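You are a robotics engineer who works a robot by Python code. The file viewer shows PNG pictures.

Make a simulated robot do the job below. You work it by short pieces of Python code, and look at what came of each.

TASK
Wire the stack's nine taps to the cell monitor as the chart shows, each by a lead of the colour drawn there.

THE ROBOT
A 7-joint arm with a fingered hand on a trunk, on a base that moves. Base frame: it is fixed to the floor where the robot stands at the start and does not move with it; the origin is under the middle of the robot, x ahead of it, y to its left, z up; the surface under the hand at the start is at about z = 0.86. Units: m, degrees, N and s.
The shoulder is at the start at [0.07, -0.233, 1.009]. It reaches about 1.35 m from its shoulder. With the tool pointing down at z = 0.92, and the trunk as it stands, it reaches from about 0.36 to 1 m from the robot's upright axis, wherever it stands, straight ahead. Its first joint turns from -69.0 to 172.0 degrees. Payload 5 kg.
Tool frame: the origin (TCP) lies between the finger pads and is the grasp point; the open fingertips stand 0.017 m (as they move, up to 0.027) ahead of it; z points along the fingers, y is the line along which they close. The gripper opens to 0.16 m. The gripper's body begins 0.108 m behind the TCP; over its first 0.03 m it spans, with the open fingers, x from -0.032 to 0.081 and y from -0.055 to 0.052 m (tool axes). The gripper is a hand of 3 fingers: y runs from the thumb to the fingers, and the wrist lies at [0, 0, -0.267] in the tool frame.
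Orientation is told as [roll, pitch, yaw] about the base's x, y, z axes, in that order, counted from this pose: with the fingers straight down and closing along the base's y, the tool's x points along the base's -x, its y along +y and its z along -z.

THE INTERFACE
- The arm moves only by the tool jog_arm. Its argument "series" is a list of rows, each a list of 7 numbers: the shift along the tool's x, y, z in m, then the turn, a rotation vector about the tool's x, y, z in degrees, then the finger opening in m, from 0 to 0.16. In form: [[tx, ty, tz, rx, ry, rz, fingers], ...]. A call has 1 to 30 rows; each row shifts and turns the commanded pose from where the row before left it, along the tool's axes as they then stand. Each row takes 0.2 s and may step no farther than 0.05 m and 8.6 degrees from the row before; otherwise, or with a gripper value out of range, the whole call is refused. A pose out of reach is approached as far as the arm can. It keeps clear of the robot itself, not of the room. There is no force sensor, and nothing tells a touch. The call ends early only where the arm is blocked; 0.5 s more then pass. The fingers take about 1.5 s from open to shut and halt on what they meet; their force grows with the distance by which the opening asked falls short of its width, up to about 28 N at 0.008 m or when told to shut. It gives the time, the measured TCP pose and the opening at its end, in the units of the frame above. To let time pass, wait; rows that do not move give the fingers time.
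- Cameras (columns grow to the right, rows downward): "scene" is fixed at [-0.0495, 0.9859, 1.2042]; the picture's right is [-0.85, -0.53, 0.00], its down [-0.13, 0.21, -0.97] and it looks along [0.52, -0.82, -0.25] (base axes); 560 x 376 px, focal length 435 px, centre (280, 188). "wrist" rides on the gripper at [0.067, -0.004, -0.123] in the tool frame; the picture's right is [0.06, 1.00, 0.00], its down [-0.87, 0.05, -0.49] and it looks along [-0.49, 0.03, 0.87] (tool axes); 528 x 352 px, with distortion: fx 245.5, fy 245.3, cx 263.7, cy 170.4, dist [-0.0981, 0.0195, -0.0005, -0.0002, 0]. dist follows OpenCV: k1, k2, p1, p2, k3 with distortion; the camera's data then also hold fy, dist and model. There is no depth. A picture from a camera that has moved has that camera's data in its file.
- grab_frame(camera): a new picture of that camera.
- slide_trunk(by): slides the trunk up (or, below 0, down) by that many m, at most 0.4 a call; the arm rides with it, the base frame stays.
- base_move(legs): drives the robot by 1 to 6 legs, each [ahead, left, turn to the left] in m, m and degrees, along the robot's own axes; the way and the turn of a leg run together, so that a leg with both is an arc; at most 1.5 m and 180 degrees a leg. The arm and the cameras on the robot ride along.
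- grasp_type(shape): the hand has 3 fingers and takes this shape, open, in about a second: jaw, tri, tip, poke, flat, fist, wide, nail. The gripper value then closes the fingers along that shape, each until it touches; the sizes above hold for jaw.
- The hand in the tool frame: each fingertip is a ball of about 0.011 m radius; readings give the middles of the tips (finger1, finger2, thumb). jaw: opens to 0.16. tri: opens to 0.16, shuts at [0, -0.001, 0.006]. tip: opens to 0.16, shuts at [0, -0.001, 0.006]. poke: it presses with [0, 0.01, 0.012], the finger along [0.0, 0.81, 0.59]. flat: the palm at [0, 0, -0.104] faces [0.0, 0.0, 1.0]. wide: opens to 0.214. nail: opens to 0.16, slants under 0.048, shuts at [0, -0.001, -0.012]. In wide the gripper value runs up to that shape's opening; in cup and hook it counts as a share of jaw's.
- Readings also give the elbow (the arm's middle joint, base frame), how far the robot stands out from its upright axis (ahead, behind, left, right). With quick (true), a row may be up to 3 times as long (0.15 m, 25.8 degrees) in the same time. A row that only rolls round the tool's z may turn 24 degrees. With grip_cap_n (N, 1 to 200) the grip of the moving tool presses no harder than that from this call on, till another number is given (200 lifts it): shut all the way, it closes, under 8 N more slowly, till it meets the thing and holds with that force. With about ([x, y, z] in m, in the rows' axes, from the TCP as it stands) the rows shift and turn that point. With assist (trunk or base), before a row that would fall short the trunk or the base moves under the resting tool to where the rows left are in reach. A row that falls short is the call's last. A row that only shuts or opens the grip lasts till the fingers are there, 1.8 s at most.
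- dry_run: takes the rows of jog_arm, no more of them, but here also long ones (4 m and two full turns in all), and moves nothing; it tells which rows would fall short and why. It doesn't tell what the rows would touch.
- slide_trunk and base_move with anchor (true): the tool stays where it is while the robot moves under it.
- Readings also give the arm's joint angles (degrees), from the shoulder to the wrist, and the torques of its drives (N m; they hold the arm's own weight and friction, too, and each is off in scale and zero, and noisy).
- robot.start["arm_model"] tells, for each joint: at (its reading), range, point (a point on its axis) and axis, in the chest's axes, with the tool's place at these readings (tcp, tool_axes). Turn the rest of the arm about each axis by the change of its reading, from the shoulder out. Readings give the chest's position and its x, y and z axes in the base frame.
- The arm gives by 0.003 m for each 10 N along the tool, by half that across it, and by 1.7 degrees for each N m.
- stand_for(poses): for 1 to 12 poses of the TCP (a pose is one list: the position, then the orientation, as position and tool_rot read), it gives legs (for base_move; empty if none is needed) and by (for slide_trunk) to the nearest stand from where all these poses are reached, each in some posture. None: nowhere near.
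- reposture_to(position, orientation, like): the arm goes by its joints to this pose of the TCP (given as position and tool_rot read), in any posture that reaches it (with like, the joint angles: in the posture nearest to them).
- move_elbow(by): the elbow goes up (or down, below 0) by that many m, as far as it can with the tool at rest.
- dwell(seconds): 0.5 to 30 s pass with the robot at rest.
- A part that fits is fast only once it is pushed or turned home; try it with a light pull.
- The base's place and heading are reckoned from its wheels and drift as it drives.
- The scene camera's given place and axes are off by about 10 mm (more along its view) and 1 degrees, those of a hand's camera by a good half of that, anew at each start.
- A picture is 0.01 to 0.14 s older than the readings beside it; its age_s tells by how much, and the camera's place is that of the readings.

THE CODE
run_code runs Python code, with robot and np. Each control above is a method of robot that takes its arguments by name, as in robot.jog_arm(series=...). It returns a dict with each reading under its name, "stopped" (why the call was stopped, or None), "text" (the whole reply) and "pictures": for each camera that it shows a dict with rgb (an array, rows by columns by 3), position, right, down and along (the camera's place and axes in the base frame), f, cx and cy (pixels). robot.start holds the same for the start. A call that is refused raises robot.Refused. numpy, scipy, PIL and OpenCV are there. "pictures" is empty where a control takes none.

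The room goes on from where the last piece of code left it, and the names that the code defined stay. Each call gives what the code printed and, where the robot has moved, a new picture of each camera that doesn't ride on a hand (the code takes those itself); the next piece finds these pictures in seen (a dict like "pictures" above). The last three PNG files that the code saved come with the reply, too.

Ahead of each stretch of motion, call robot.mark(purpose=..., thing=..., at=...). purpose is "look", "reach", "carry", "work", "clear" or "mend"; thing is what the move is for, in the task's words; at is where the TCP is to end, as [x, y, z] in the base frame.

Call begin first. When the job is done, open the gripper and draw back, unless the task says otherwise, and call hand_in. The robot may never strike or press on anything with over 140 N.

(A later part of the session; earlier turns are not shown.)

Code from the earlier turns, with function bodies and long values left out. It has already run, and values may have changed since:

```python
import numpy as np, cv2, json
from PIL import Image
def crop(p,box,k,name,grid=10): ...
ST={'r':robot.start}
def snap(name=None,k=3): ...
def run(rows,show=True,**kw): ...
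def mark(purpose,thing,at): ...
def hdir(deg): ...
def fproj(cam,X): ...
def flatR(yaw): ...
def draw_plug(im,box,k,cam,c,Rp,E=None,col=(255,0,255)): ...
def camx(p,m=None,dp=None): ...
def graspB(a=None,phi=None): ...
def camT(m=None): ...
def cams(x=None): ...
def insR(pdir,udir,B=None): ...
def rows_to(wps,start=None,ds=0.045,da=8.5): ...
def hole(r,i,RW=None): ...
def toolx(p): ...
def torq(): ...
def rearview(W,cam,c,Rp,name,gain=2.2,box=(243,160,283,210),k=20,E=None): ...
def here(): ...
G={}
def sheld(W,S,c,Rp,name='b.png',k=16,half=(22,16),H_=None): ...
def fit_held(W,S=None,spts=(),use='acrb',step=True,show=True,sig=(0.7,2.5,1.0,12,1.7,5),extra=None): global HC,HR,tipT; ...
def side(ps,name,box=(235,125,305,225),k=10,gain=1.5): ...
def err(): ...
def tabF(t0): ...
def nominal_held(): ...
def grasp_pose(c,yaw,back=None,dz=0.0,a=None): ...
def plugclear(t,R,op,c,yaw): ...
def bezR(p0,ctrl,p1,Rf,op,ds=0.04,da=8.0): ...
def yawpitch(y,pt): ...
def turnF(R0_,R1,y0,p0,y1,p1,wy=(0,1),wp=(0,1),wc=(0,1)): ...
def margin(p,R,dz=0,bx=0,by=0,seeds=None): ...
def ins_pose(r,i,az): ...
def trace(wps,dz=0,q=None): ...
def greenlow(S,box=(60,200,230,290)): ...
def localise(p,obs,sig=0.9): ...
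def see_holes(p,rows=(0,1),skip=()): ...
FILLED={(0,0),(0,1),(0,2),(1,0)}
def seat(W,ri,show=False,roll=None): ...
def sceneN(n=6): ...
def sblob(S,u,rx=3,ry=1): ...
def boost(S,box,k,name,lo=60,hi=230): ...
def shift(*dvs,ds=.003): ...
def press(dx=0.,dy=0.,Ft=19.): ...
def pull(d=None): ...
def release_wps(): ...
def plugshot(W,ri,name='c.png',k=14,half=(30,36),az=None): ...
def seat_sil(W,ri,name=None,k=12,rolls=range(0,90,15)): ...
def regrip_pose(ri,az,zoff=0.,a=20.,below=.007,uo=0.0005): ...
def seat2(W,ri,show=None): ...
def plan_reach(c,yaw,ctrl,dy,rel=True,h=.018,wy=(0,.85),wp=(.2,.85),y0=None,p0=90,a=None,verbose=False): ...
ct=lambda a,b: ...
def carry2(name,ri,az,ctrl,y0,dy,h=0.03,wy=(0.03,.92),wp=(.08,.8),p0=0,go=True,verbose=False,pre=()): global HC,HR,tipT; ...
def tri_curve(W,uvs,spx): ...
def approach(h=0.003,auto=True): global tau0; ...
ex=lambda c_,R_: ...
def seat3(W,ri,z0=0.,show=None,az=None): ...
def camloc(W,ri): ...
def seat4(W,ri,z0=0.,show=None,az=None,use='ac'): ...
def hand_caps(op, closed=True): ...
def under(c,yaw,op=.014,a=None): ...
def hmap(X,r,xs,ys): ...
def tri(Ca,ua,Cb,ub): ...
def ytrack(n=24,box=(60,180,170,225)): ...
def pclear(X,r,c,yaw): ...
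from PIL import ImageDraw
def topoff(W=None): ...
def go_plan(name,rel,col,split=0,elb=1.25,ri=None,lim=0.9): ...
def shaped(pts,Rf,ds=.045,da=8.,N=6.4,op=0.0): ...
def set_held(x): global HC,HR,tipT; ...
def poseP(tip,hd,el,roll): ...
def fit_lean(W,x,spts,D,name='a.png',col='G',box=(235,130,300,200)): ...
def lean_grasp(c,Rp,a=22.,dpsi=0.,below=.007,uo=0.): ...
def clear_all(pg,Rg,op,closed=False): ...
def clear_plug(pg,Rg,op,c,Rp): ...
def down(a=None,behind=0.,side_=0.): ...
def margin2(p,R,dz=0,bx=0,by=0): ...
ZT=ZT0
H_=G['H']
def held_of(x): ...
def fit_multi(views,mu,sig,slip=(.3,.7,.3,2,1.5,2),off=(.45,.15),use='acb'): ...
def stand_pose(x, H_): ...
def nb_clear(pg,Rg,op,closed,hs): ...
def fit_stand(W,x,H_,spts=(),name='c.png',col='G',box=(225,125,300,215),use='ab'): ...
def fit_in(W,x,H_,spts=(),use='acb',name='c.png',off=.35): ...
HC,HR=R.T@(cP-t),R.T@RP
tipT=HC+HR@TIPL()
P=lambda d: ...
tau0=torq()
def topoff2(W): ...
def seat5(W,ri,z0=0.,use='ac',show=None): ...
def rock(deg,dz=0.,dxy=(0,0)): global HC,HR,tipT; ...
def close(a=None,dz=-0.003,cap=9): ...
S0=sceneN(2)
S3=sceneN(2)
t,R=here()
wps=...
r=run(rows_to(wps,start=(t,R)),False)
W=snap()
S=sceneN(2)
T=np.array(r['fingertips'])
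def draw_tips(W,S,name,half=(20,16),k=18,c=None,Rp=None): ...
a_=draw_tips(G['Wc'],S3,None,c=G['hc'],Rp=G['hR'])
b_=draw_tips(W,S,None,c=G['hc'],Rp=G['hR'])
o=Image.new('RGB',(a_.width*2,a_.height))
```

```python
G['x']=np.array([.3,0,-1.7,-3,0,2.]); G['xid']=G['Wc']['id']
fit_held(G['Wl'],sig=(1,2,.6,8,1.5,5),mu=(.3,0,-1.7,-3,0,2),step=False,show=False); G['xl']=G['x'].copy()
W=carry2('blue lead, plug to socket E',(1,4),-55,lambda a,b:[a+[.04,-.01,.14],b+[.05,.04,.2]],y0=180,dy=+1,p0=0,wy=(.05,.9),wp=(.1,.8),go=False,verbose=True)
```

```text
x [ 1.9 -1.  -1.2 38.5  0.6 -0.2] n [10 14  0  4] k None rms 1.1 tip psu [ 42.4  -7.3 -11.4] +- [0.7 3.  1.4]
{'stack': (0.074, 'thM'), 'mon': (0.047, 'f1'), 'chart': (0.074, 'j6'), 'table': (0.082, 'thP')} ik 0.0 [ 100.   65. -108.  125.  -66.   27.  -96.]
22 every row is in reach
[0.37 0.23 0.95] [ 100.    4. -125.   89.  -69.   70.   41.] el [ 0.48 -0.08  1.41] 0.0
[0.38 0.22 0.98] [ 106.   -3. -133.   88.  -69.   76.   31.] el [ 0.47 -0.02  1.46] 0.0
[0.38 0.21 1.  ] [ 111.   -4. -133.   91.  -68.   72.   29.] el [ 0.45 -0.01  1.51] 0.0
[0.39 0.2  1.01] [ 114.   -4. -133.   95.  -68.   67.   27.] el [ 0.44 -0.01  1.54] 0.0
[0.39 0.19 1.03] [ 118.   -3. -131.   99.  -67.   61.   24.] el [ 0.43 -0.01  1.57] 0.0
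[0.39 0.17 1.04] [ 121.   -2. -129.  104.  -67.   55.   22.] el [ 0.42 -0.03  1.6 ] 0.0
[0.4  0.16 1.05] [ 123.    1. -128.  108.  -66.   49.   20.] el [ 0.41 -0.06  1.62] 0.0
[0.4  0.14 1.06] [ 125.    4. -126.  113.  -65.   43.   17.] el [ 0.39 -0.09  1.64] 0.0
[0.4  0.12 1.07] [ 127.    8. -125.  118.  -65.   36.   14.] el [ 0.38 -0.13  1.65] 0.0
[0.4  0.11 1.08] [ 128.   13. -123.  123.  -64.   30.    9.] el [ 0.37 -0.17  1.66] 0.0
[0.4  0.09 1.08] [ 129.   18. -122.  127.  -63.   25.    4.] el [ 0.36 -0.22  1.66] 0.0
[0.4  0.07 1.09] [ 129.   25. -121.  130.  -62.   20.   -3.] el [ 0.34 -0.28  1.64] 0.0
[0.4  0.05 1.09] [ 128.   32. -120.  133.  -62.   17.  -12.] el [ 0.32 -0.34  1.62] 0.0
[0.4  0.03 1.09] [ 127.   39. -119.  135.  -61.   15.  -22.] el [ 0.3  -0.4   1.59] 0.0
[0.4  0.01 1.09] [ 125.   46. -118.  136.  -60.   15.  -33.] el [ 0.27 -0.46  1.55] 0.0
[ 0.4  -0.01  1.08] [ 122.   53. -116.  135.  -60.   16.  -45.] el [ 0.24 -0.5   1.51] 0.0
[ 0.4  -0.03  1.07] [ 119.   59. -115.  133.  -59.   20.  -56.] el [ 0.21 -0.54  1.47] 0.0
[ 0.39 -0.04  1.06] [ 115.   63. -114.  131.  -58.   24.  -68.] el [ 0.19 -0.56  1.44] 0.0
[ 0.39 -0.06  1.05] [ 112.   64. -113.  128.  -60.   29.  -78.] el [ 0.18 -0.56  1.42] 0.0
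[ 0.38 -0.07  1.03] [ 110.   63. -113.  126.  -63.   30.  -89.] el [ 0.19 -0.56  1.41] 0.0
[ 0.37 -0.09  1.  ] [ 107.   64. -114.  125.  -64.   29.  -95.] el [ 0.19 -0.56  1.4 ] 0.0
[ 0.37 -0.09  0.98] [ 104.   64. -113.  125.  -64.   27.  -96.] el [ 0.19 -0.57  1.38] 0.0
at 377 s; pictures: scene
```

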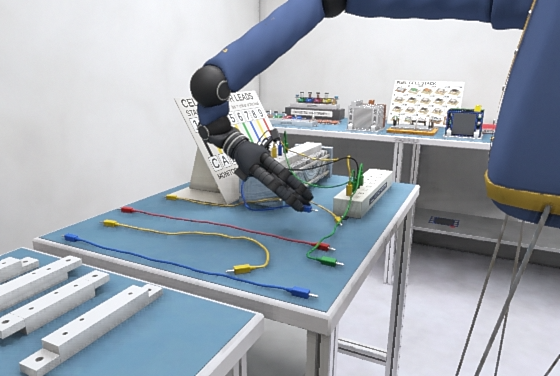

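```python
G['x']=np.array([.3,0,-1.7,-3,0,2.])
fit_held(G['Wl'],use='cr',sig=(.5,2,.5,3,1.5,5),mu=(.3,0,-1.7,-3,0,2),step=False,show=True); G['xl']=G['x'].copy()
```

```text
x [ 0.3 -0.7 -1.7 -3.   0.   2.1] n [ 0 14  0  0] k None rms 0.19 tip psu [ 40.7  -5.5 -11.5] +- [0.5 2.8 1.1]
at 377 s; pictures: c.png
```

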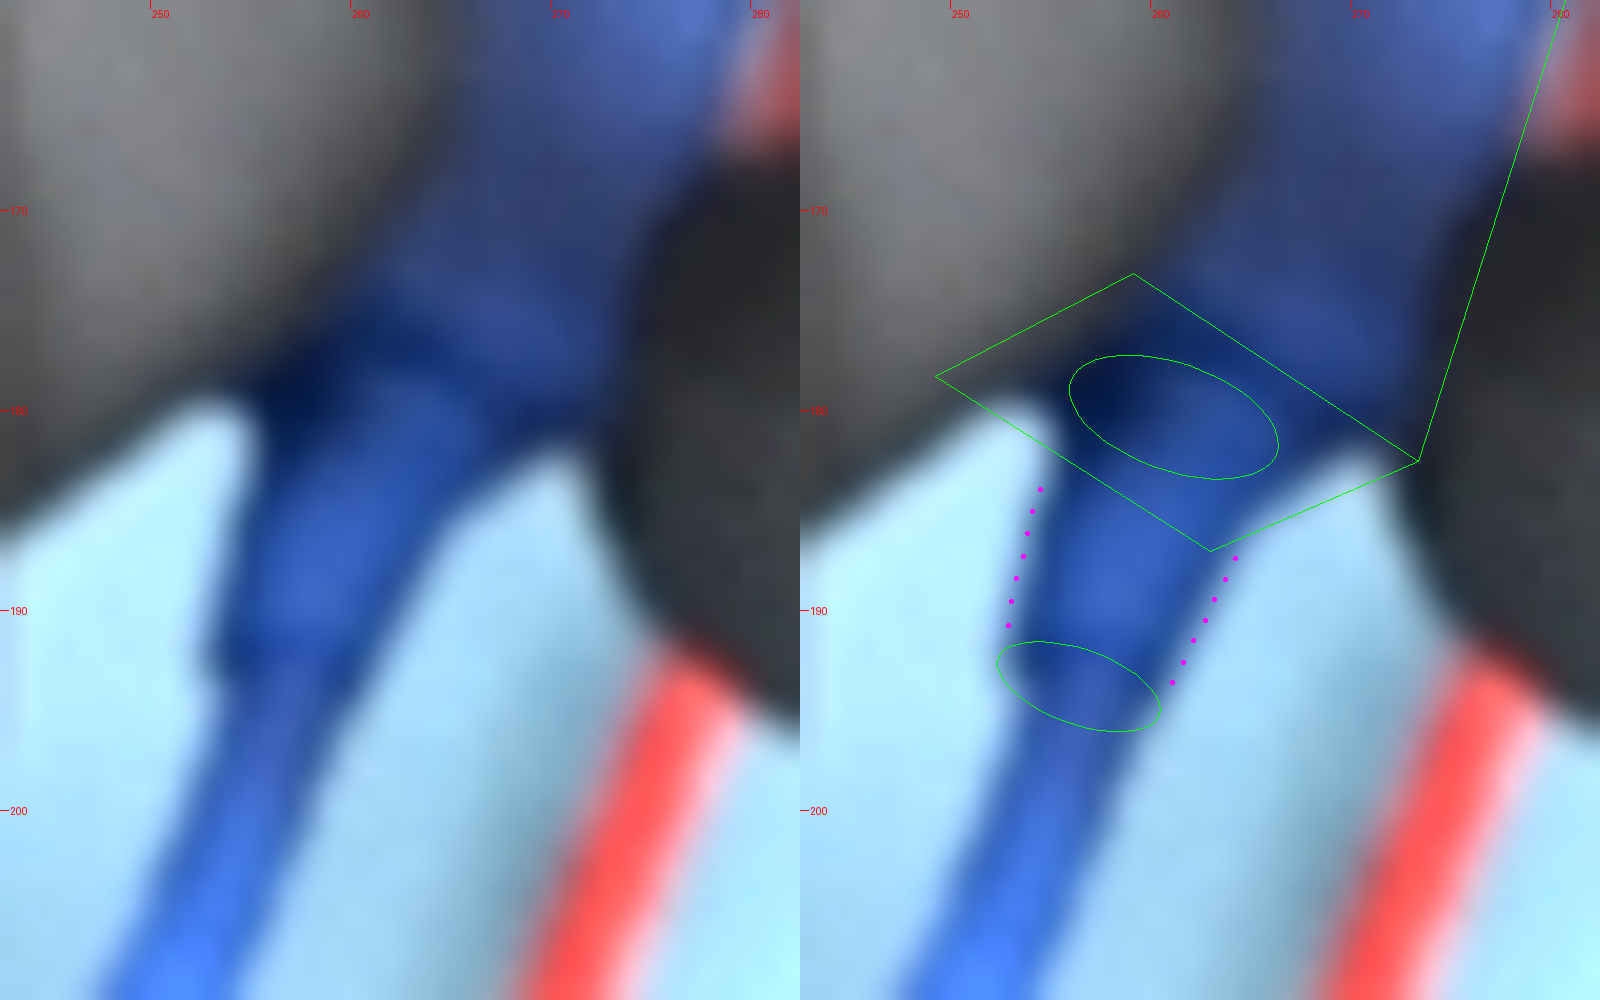

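```python
W=carry2('blue lead, plug to socket E',(1,4),-55,lambda a,b:[a+[.04,-.01,.14],b+[.05,.04,.2]],y0=180,dy=+1,p0=0,wy=(.05,.9),wp=(.1,.8))
sheld(W,G['Ss'],HC,HR,half=(14,18),k=22)
```

```text
{'stack': (0.074, 'thM'), 'mon': (0.045, 'f1'), 'chart': (0.074, 'j6'), 'table': (0.082, 'thP')} ik 0.0 [ 101.   63. -109.  123.  -67.   28.  -96.]
22 every row is in reach
t 382.0 stop None p [0.367, -0.0937, 0.976] rot [-16.9, -27.3, 161.4] op 0.0 q [113.2, 60.5, -125.2, 124.5, -58.2, 29.7, -93.1]
[ 0.0149  0.0072  0.005  -0.0154  0.0151  0.0076  0.     -0.0108  0.0052] [0.2047, -0.5459, 1.4333]
holes [(1, 5), (1, 6), (1, 7)] dp [0.16 0.52 0.63 0.01 0.   0.01] res 0.3
scene tip [365.06 170.7 ] root [365.41 164.86]
scene tip [365.06 170.7 ] root [365.41 164.86]
at 383 s; pictures: scene, a.png, c.png, b.png
```

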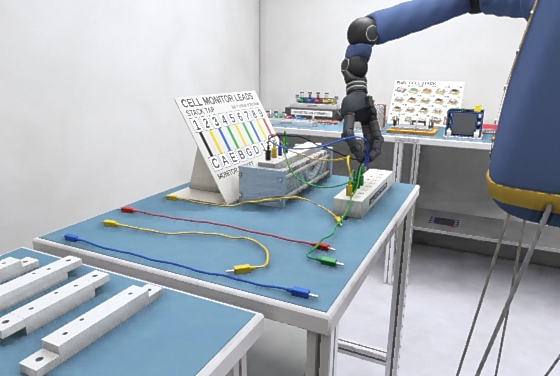

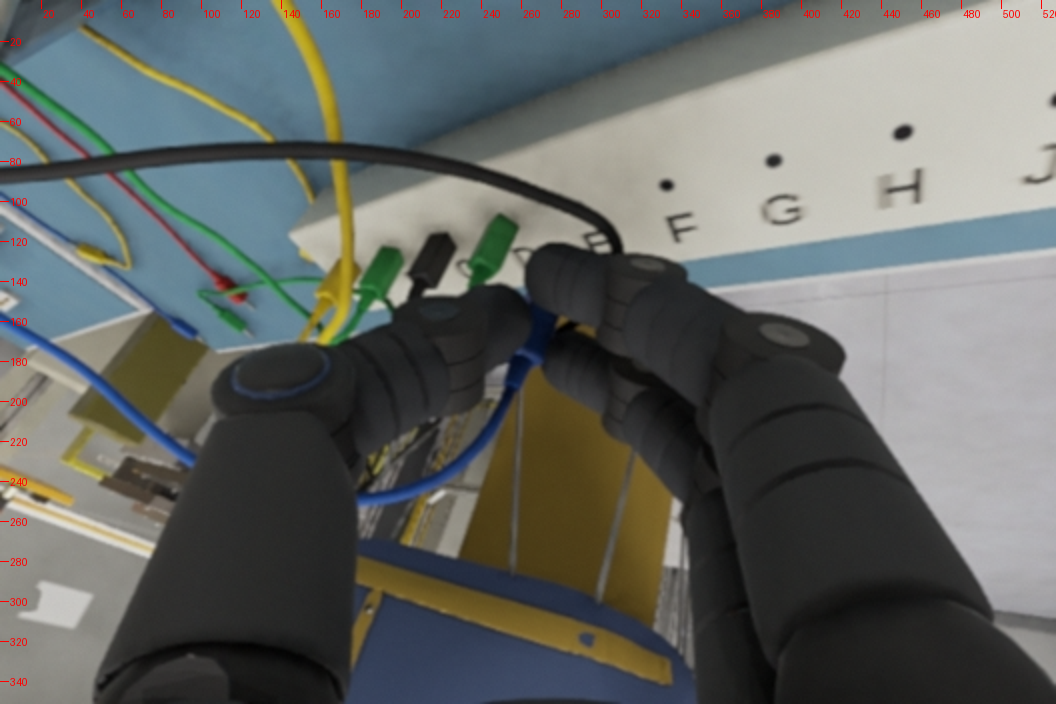

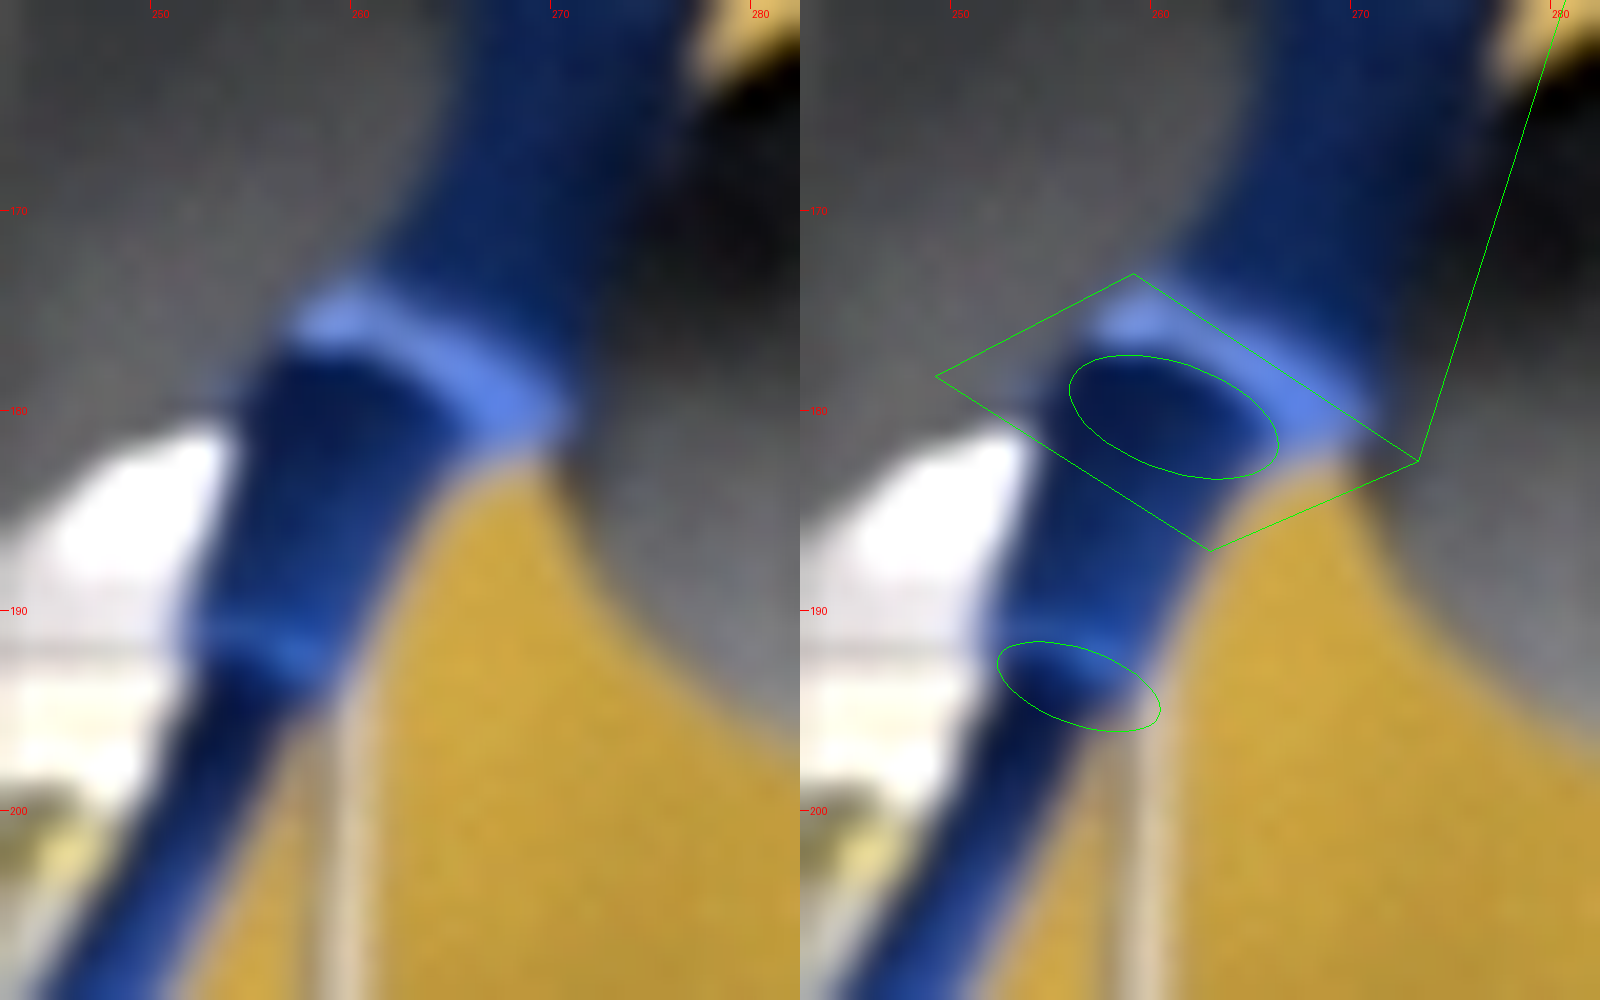

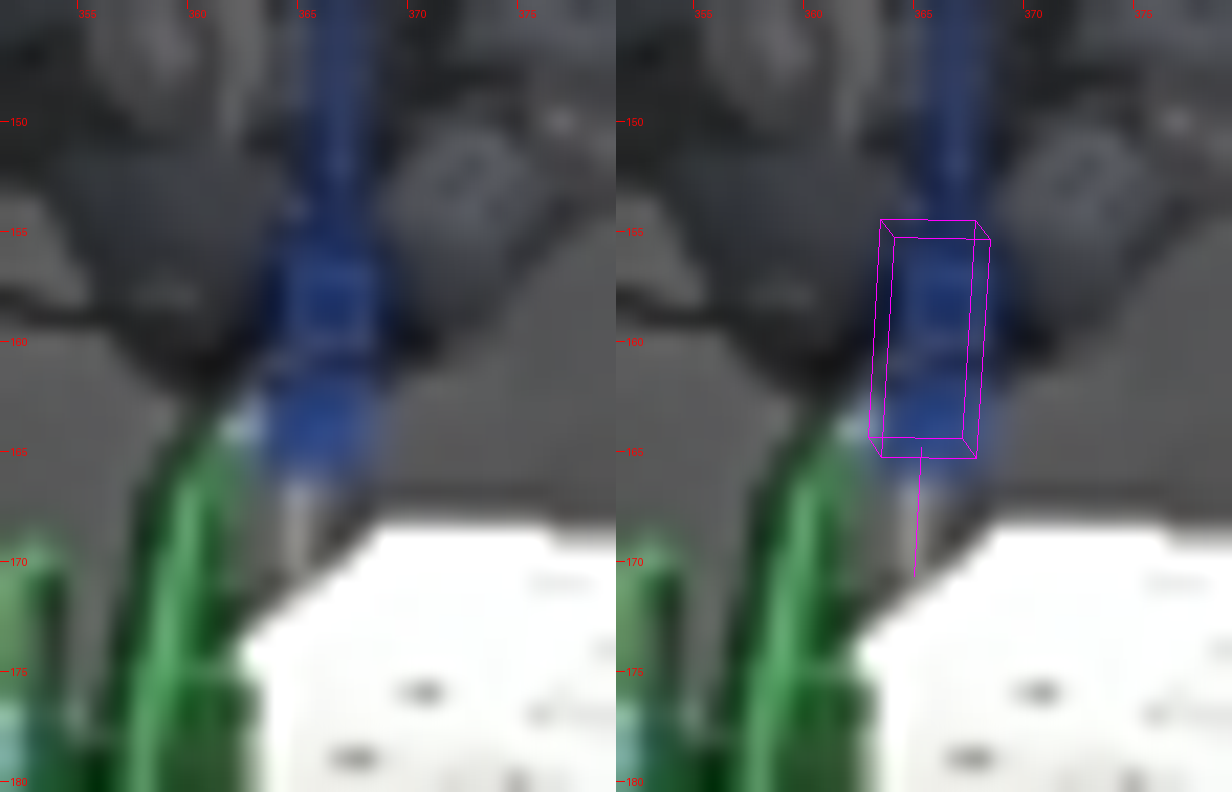

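```python
S=sceneN(6); side([S],'a.png',box=(250,115,400,205),k=10,gain=1.3); side([W],'b.png',box=(180,60,380,220),k=6,gain=1.8)
```

```text
at 383 s; pictures: a.png, b.png
```

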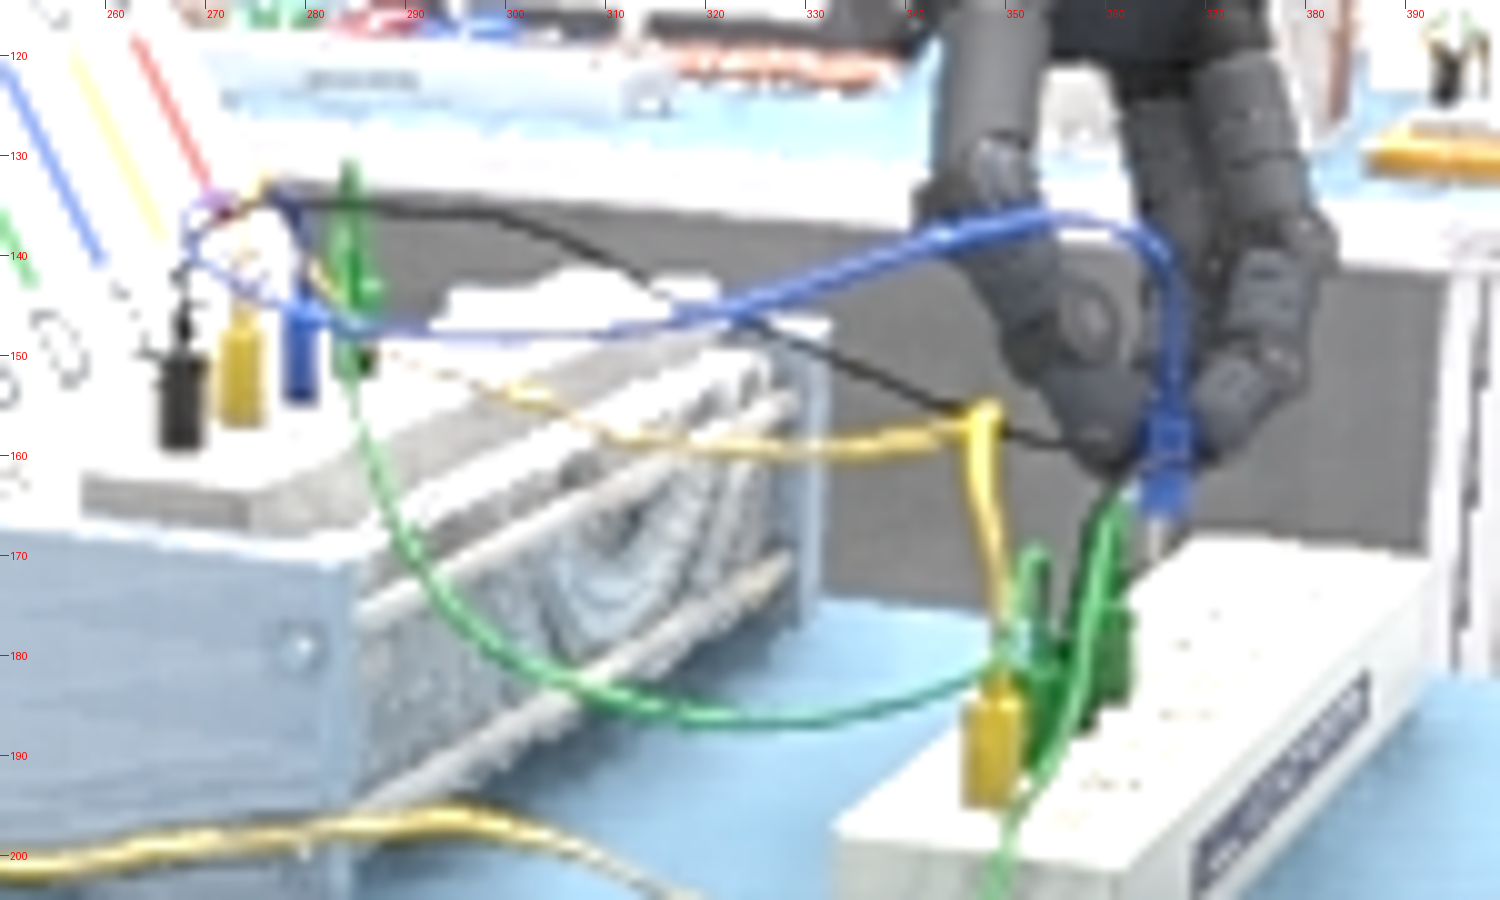

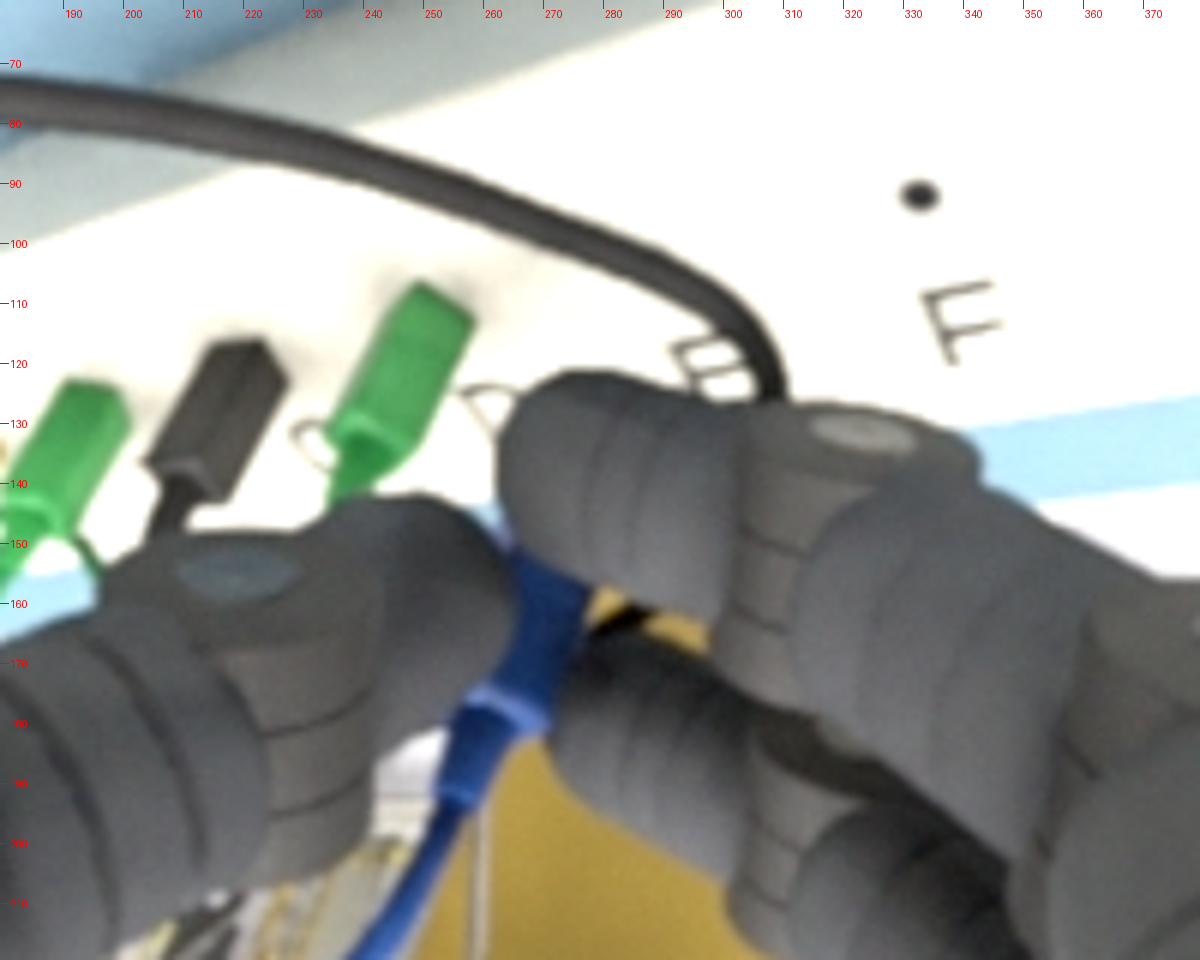

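```python
f=S['f32']; print(np.arange(361,371))
for v in range(152,173): print(v,f[v,361:371,0].round().astype(int),(f[v,361:371,2]-f[v,361:371,0]).round().astype(int))
```

```text
[361 362 363 364 365 366 367 368 369 370]
152 [63 67 58 53 34 31 52 35 33 64] [ 7  6  6 10 25 46 52 35 15  8]
153 [62 63 64 62 42 26 38 34 54 76] [ 8  7  8 13 28 48 52 35 16  8]
154 [62 62 62 55 59 33 36 40 61 76] [ 8  8 10 18 34 52 54 37 18 10]
155 [60 59 57 41 36 27 34 42 50 66] [ 7  9 14 27 44 58 58 42 23 12]
156 [55 54 50 39 40 35 30 35 34 50] [ 7  9 19 36 55 66 67 54 32 16]
157 [52 49 38 22 42 41 45 48 34 42] [ 6  9 20 42 62 73 75 63 41 20]
158 [50 42 30 16 38 31 31 42 30 35] [ 5  8 20 43 64 74 76 66 43 21]
159 [46 36 22 19 43 35 33 48 22 25] [ 3  7 20 42 60 68 68 59 38 18]
160 [39 24 20 33 49 55 50 56 28 20] [ 2  6 17 35 50 56 55 47 29 12]
161 [20 24 43 60 56 40 33 37 34 42] [ 1  5 15 30 44 53 53 43 24  8]
162 [29 42 64 41 43 42 46 53 52 77] [ 2  8 21 39 57 67 66 51 26  8]
163 [ 42  71 101  57  42  38  44  63  78  89] [ 4 14 33 56 75 84 80 58 29  9]
164 [ 59 126 118  59  42  44  50  70  84  88] [ 7 19 41 66 84 90 82 58 27  8]
165 [67 86 82 53 52 53 54 70 84 86] [10 19 38 60 75 80 71 48 22  6]
166 [69 71 77 69 84 79 63 68 83 86] [11 16 25 39 49 51 46 30 13  3]
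167 [ 66  74  81  93 134 106  76  65  76  76] [12 10 11 15 18 20 18 12  5  2]
168 [ 47  75  85 100 138 101  73  68 117 129] [11  6  3  1  0  1  2  1  0  0]
169 [ 39  63  84 103 141  95  68 141 252 255] [10  5  0 -4 -5 -4 -3 -2 -1  0]
170 [ 35  63  84 101 134 101 145 244 255 255] [10  4 -1 -4 -5 -4 -3 -2  0  0]
171 [ 43  70  77  80 131 186 255 255 255 254] [10  4 -1 -4 -4 -3  0  0  0  1]
172 [ 28  38  68 126 214 255 255 255 254 253] [ 9  3 -2 -3 -3  0  0  0  0  1]
at 383 s; pictures: none, as the robot has not moved
```

```python
def body_pts(S,W,col,rows_s=(-.009,.009),off=.35):
    """chroma centre of the plug body in two rows of the scene picture"""
    f=S['f32']; ch={'B':f[...,2]-f[...,0],'G':f[...,1]-f[...,0],'Y':(f[...,0]+f[...,1])/2-f[...,2],'R':f[...,0]-f[...,1]}[col]; t,R=toolx(W); out=[]
    for s in rows_s:
        u,v=fproj(cams(),t+R@(HC+HR[:,0]*s))[0]; v=int(round(v)); xs=np.arange(int(u)-6,int(u)+8); row=ch[v,xs]; i=5+np.argmax(row[5:9]); h=row[i]/2; a=i
        while a>0 and row[a]>h: a-=1
        b=i
        while b<len(xs)-1 and row[b]>h: b+=1
        l=xs[a]+(h-row[a])/(row[a+1]-row[a]); r_=xs[b]-(h-row[b])/(row[b-1]-row[b]); print(s,v,round(l,2),round(r_,2),'centre',round((l+r_)/2,2),'model',round(u+off,2)); out.append((s,((l+r_)/2,v),(.15,9)))
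    return out
sp=body_pts(S,W,'B')+[(0,(366.1,160.6),(9,.25)),(.022,(365.15,169),(.2,9))]
for use in ('acb','cb','acrb'): fit_multi([(W,sp)],np.array([1,-.7,-3.2,-3,-2,2.]),(1,2,1.2,5,4,4),off=(.35,.12),use=use)
rearview(W,camT(),HC,HR,'c.png',2.0)
```

```text
-0.009 157 363.81 369.17 centre 366.49 model 366.26
0.009 163 363.41 368.54 centre 365.98 model 365.86
[[ 1.9 -0.5 -3.5 -4.5 -2.1  2.9]] off 0.4 tip-hole [-1.    1.64 29.03] +- [1.3 2.2 0.4]
[[ 2.1 -0.5 -3.2 -4.4 -3.1  2.6]] off 0.41 tip-hole [-0.6   0.69 28.81] +- [1.4 2.4 0.4]
[[ 1.9 -0.6 -3.3 -4.  -3.   2.5]] off 0.39 tip-hole [-0.82  0.84 29.04] +- [1.3 1.4 0.4]
at 383 s; pictures: c.png
```

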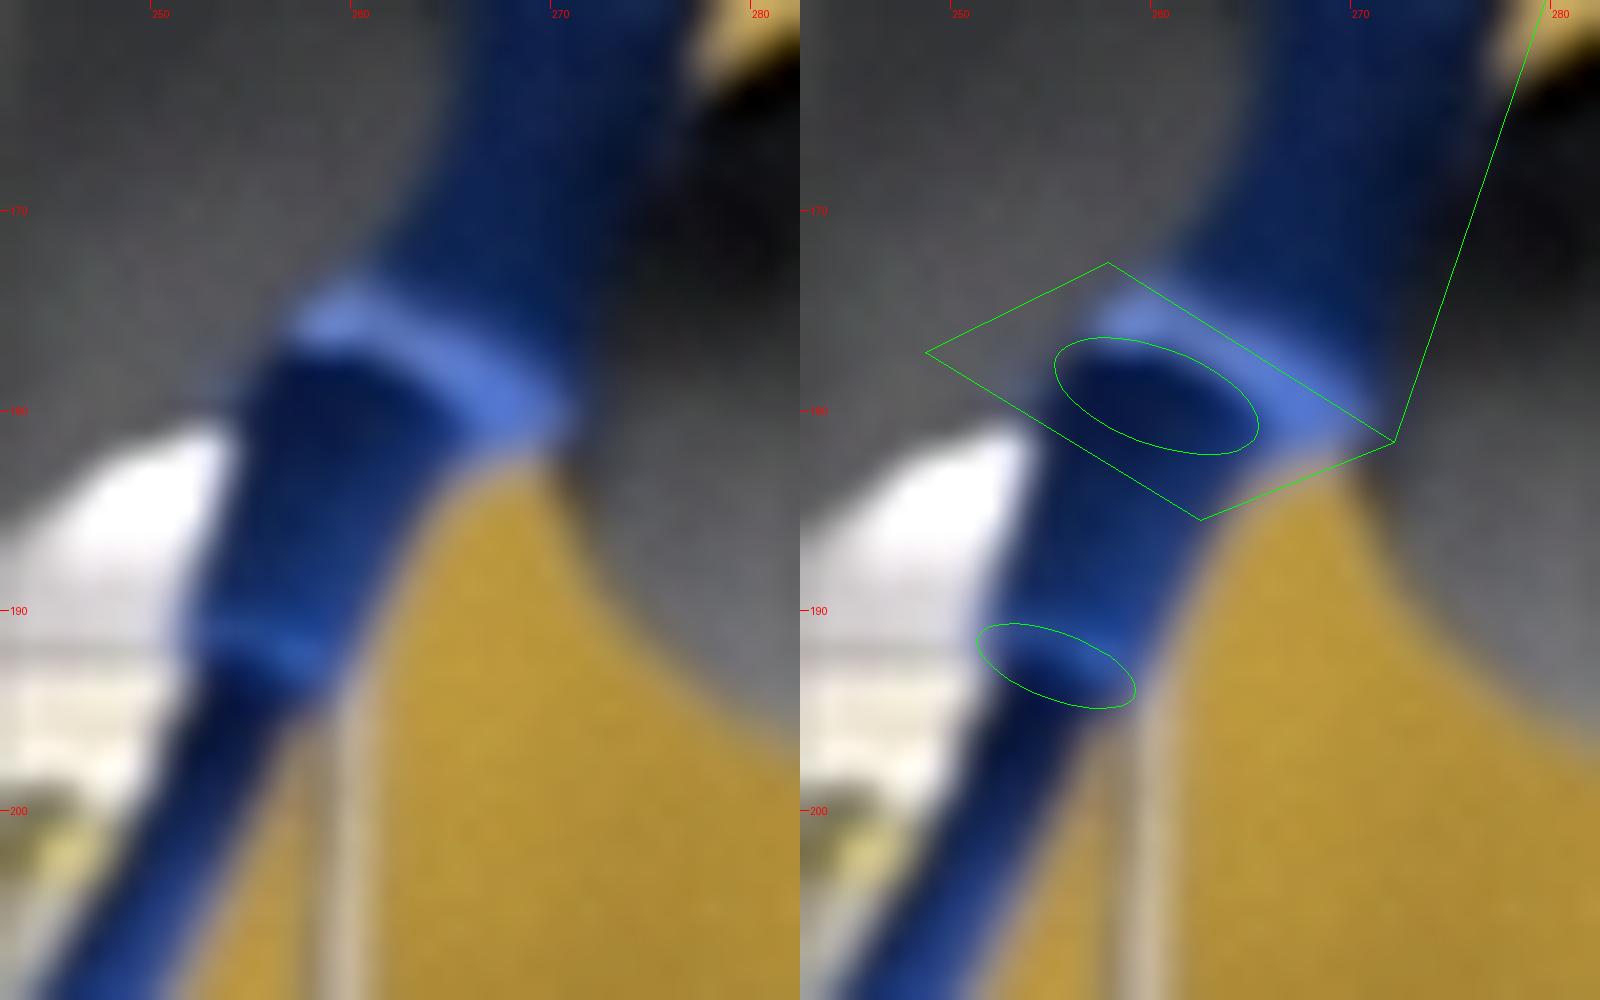

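```python
def appr(h=.0035,cap=None,rows=(-6,7)):
    global tau0,W,S,H_
    H_=G['H']; t,R=here(); Ri=insR(HR[:,0],hdir(G['az'])); pS=H_+[0,0,h]-Ri@tipT
    run(rows_to([(pS+[0,0,.007],Ri,0.0,.015),(pS,Ri,0.0,.007)],start=(t,R),da=5),False,**({'grip_cap_n':cap} if cap else {})); tau0=torq(); W=snap('a.png',2); localise(W,see_holes(W)); S=sceneN(3); G['Wa'],G['Sa']=W,S
    print((err()*1e3).round(2),np.ravel(ST['r']['fingertips'])); sheld(W,S,HC,HR,half=(14,18),k=22,H_=H_); rearview(W,camT(),HC,HR,'c.png',2.0); u,v=fproj(cams(),H_)[0]; print('hole',u.round(2),v.round(2))
    f=S['f32']; a=int(u)-3; print(np.arange(a,a+9))
    for v_ in range(int(v)+rows[0],int(v)+3): print(v_,f[v_,a:a+9,1].round().astype(int),G['Ss']['f32'][v_,a:a+9,1].round().astype(int))
    return body_pts(S,W,G['col'])
sp2=appr()
```

```text
holes [(1, 6), (1, 7)] dp [-0.77  0.67  1.26 -0.01  0.   -0.01] res 0.3
[-0.06 -0.95  4.62] [ 0.0149  0.0072  0.005  -0.0142  0.0138  0.0084  0.0004 -0.0115  0.0044]
scene tip [364.32 179.86] root [364.7  174.11]
hole 364.06 181.59
[361 362 363 364 365 366 367 368 369]
175 [109 114 135 109 134 185 233 248 246] [122 143 229 255 254 251 254 254 254]
176 [ 93  95 109 134 178 234 234 242 237] [ 94  92 148 255 255 250 251 253 250]
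177 [ 93  87 100 136 189 224 225 233 237] [ 91  77 140 255 253 248 250 252 253]
178 [ 89  84 105 136 197 218 216 211 222] [ 89  93 175 255 247 246 242 241 249]
179 [ 89  84 104 138 193 207 164 146 196] [ 85  92 168 252 245 239 188 167 224]
180 [ 85  87 130 183 202 207 202 202 210] [ 80  88 164 248 242 239 235 233 240]
181 [ 84  86 135 197 196 197 200 205 206] [ 80  92 162 241 236 236 237 238 240]
182 [ 79  85 126 163 165 195 202 203 195] [ 79  90 149 200 199 228 230 232 225]
183 [ 75  79 133 194 195 204 204 200 170] [ 73  82 156 232 225 228 227 224 194]
-0.009 166 362.6 367.31 centre 364.95 model 365.59
0.009 172 362.08 366.84 centre 364.46 model 365.16
at 387 s; pictures: scene, a.png, b.png, c.png
```

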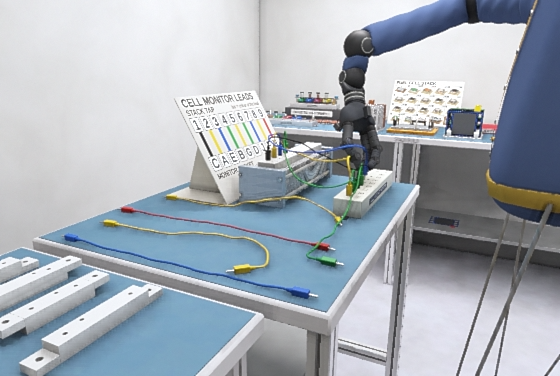

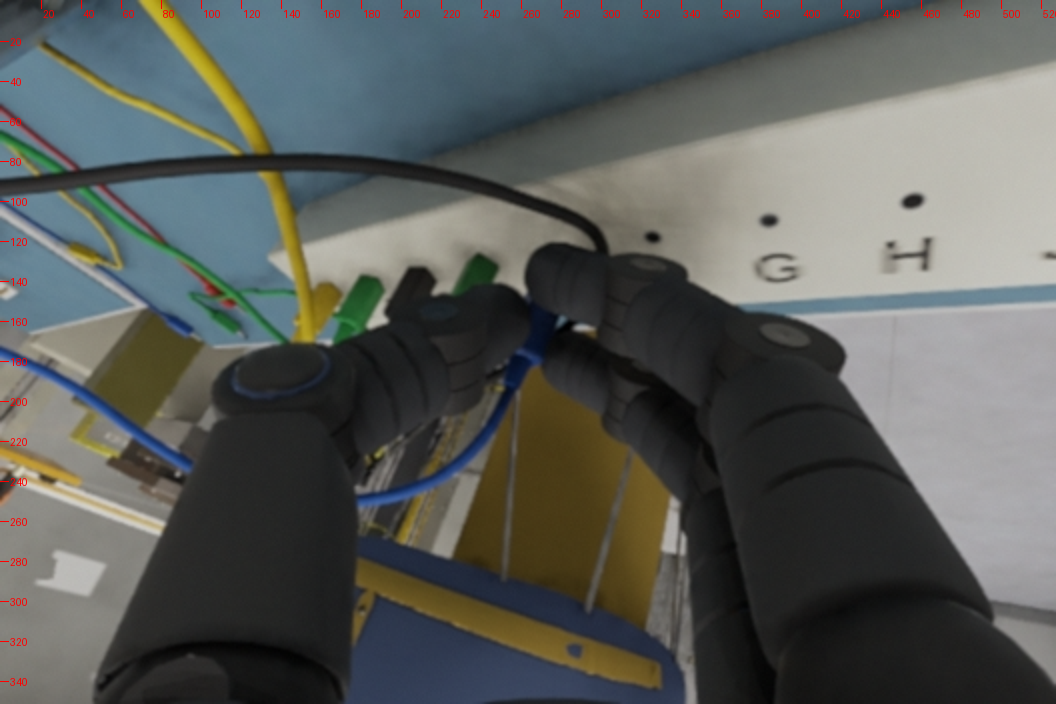

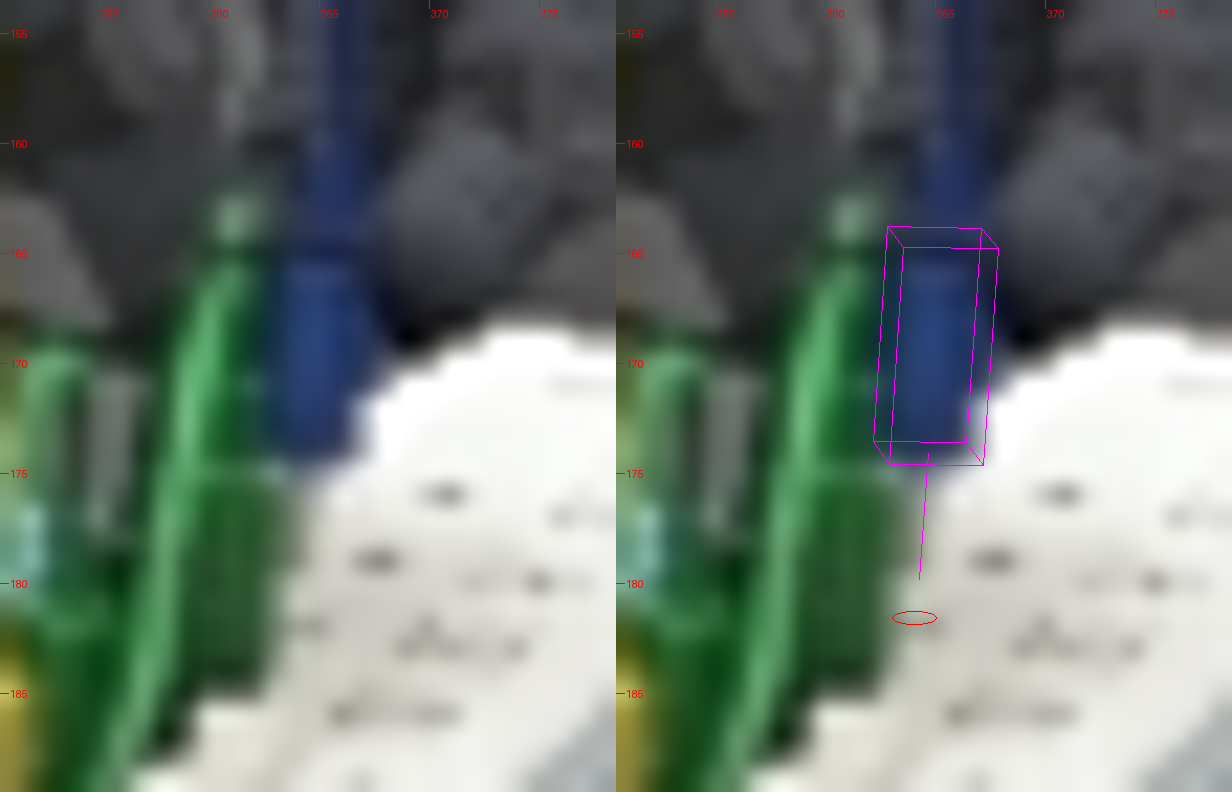

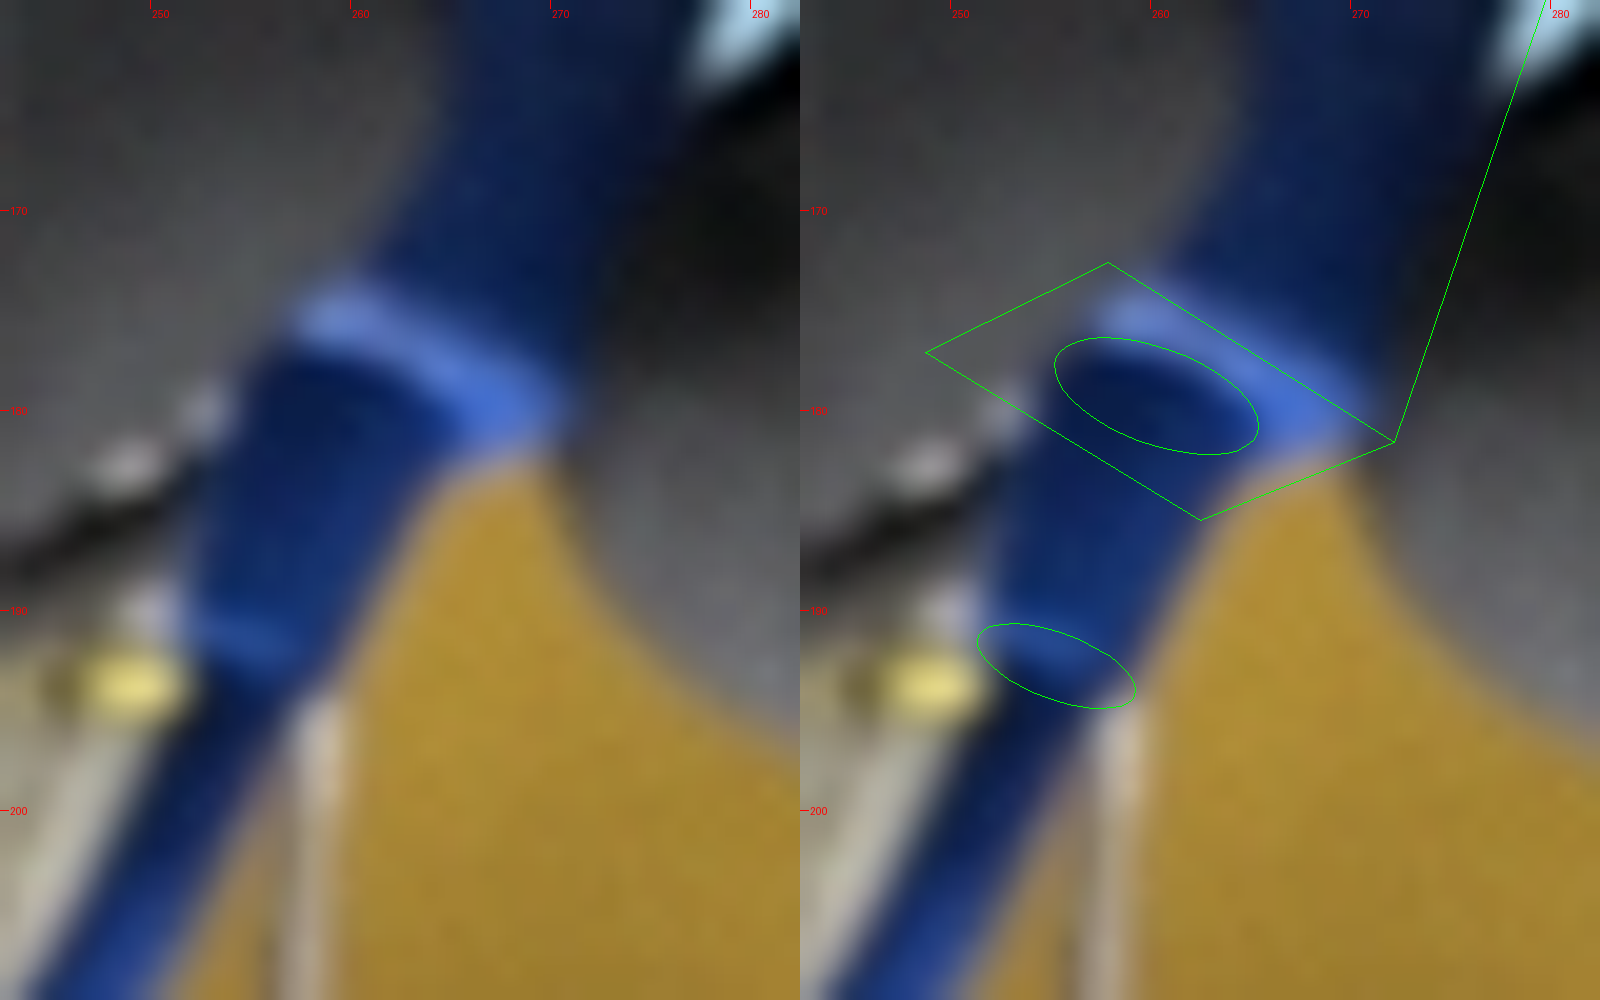

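```python
def holes2(p,rr,idx):
    C=camx(p,None,p.get('dp',G['dp0'])); g=p['rgb'].astype(float).mean(2); out=[]
    for i in idx:
        if not 0<=i<9 or (rr,i) in FILLED: continue
        u=fproj(C,hole(rr,i))[0]; dep=(hole(rr,i)-C[0])@C[1][:,2]; r_=int(np.ceil(0.0025*245/dep+1.5))
        if not(r_+3<u[0]<524-r_ and r_+3<u[1]<348-r_): continue
        m=u.copy()
        for _ in range(6):
            iu,iv=np.round(m).astype(int); w=g[iv-r_:iv+r_+1,iu-r_:iu+r_+1]; Y,X=np.mgrid[iv-r_:iv+r_+1,iu-r_:iu+r_+1]; ring=np.r_[w[0],w[-1],w[:,0],w[:,-1]]; bg=np.median(ring)
            d=np.clip(bg*.8-w,0,None)*(np.hypot(X-m[0],(Y-m[1])*1.25)<r_)
            if d.sum()<=0: break
            m=np.array([(d*X).sum(),(d*Y).sum()])/d.sum()
        if d.sum()>0 and bg>100 and np.percentile(ring,5)>.75*bg and np.linalg.norm(m-u)<5: out.append((rr,i,p,m))
    return out
Wn=snap()
for P_ in (G['Ws'],W,Wn):
    o1=see_holes(P_); o2=holes2(P_,1,range(9)); print([(a[1],a[3].round(2)) for a in o1],[(a[1],a[3].round(2)) for a in o2]); localise(P_,o2); print(toolx(P_)[0].round(4),P_['tcp'][0],P_['age_s'])
S2=sceneN(6); side([G['Ss'],S,S2],'a.png',box=(352,145,382,190),k=16,gain=1.3); body_pts(S2,Wn,'B'); print((err()*1e3).round(2))
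```

```text
[(5, array([332.83,  92.2 ])), (6, array([386.42,  79.99])), (7, array([451.06,  65.86]))] [(5, array([332.84,  92.22])), (6, array([386.42,  79.99])), (7, array([451.06,  65.84]))]
holes [(1, 5), (1, 6), (1, 7)] dp [ 0.17  0.53  0.63  0.01 -0.    0.01] res 0.3
[ 0.3682 -0.093   0.9758] [ 0.367  -0.0937  0.976 ] 0.056
[(6, array([384.07, 109.87])), (7, array([455.94, 100.1 ]))] [(5, array([325.8 , 118.25])), (6, array([384.1 , 109.88])), (7, array([455.93, 100.11]))]
holes [(1, 5), (1, 6), (1, 7)] dp [-0.85  0.66  1.11 -0.03  0.   -0.02] res 0.8
[ 0.3702 -0.0962  0.9506] [ 0.37   -0.096   0.9505] 0.054
[(6, array([384.1 , 109.88])), (7, array([456.01, 100.11]))] [(5, array([325.82, 118.26])), (6, array([384.12, 109.89])), (7, array([456.  , 100.11]))]
holes [(1, 5), (1, 6), (1, 7)] dp [-0.87  0.69  1.07 -0.03  0.   -0.02] res 0.7
[ 0.3702 -0.0962  0.9505] [ 0.37   -0.096   0.9505] 0.053
-0.009 166 362.6 367.62 centre 365.11 model 365.62
0.009 173 361.84 366.44 centre 364.14 model 365.19
[-0.17 -0.94  4.44]
at 387 s; pictures: a.png
```

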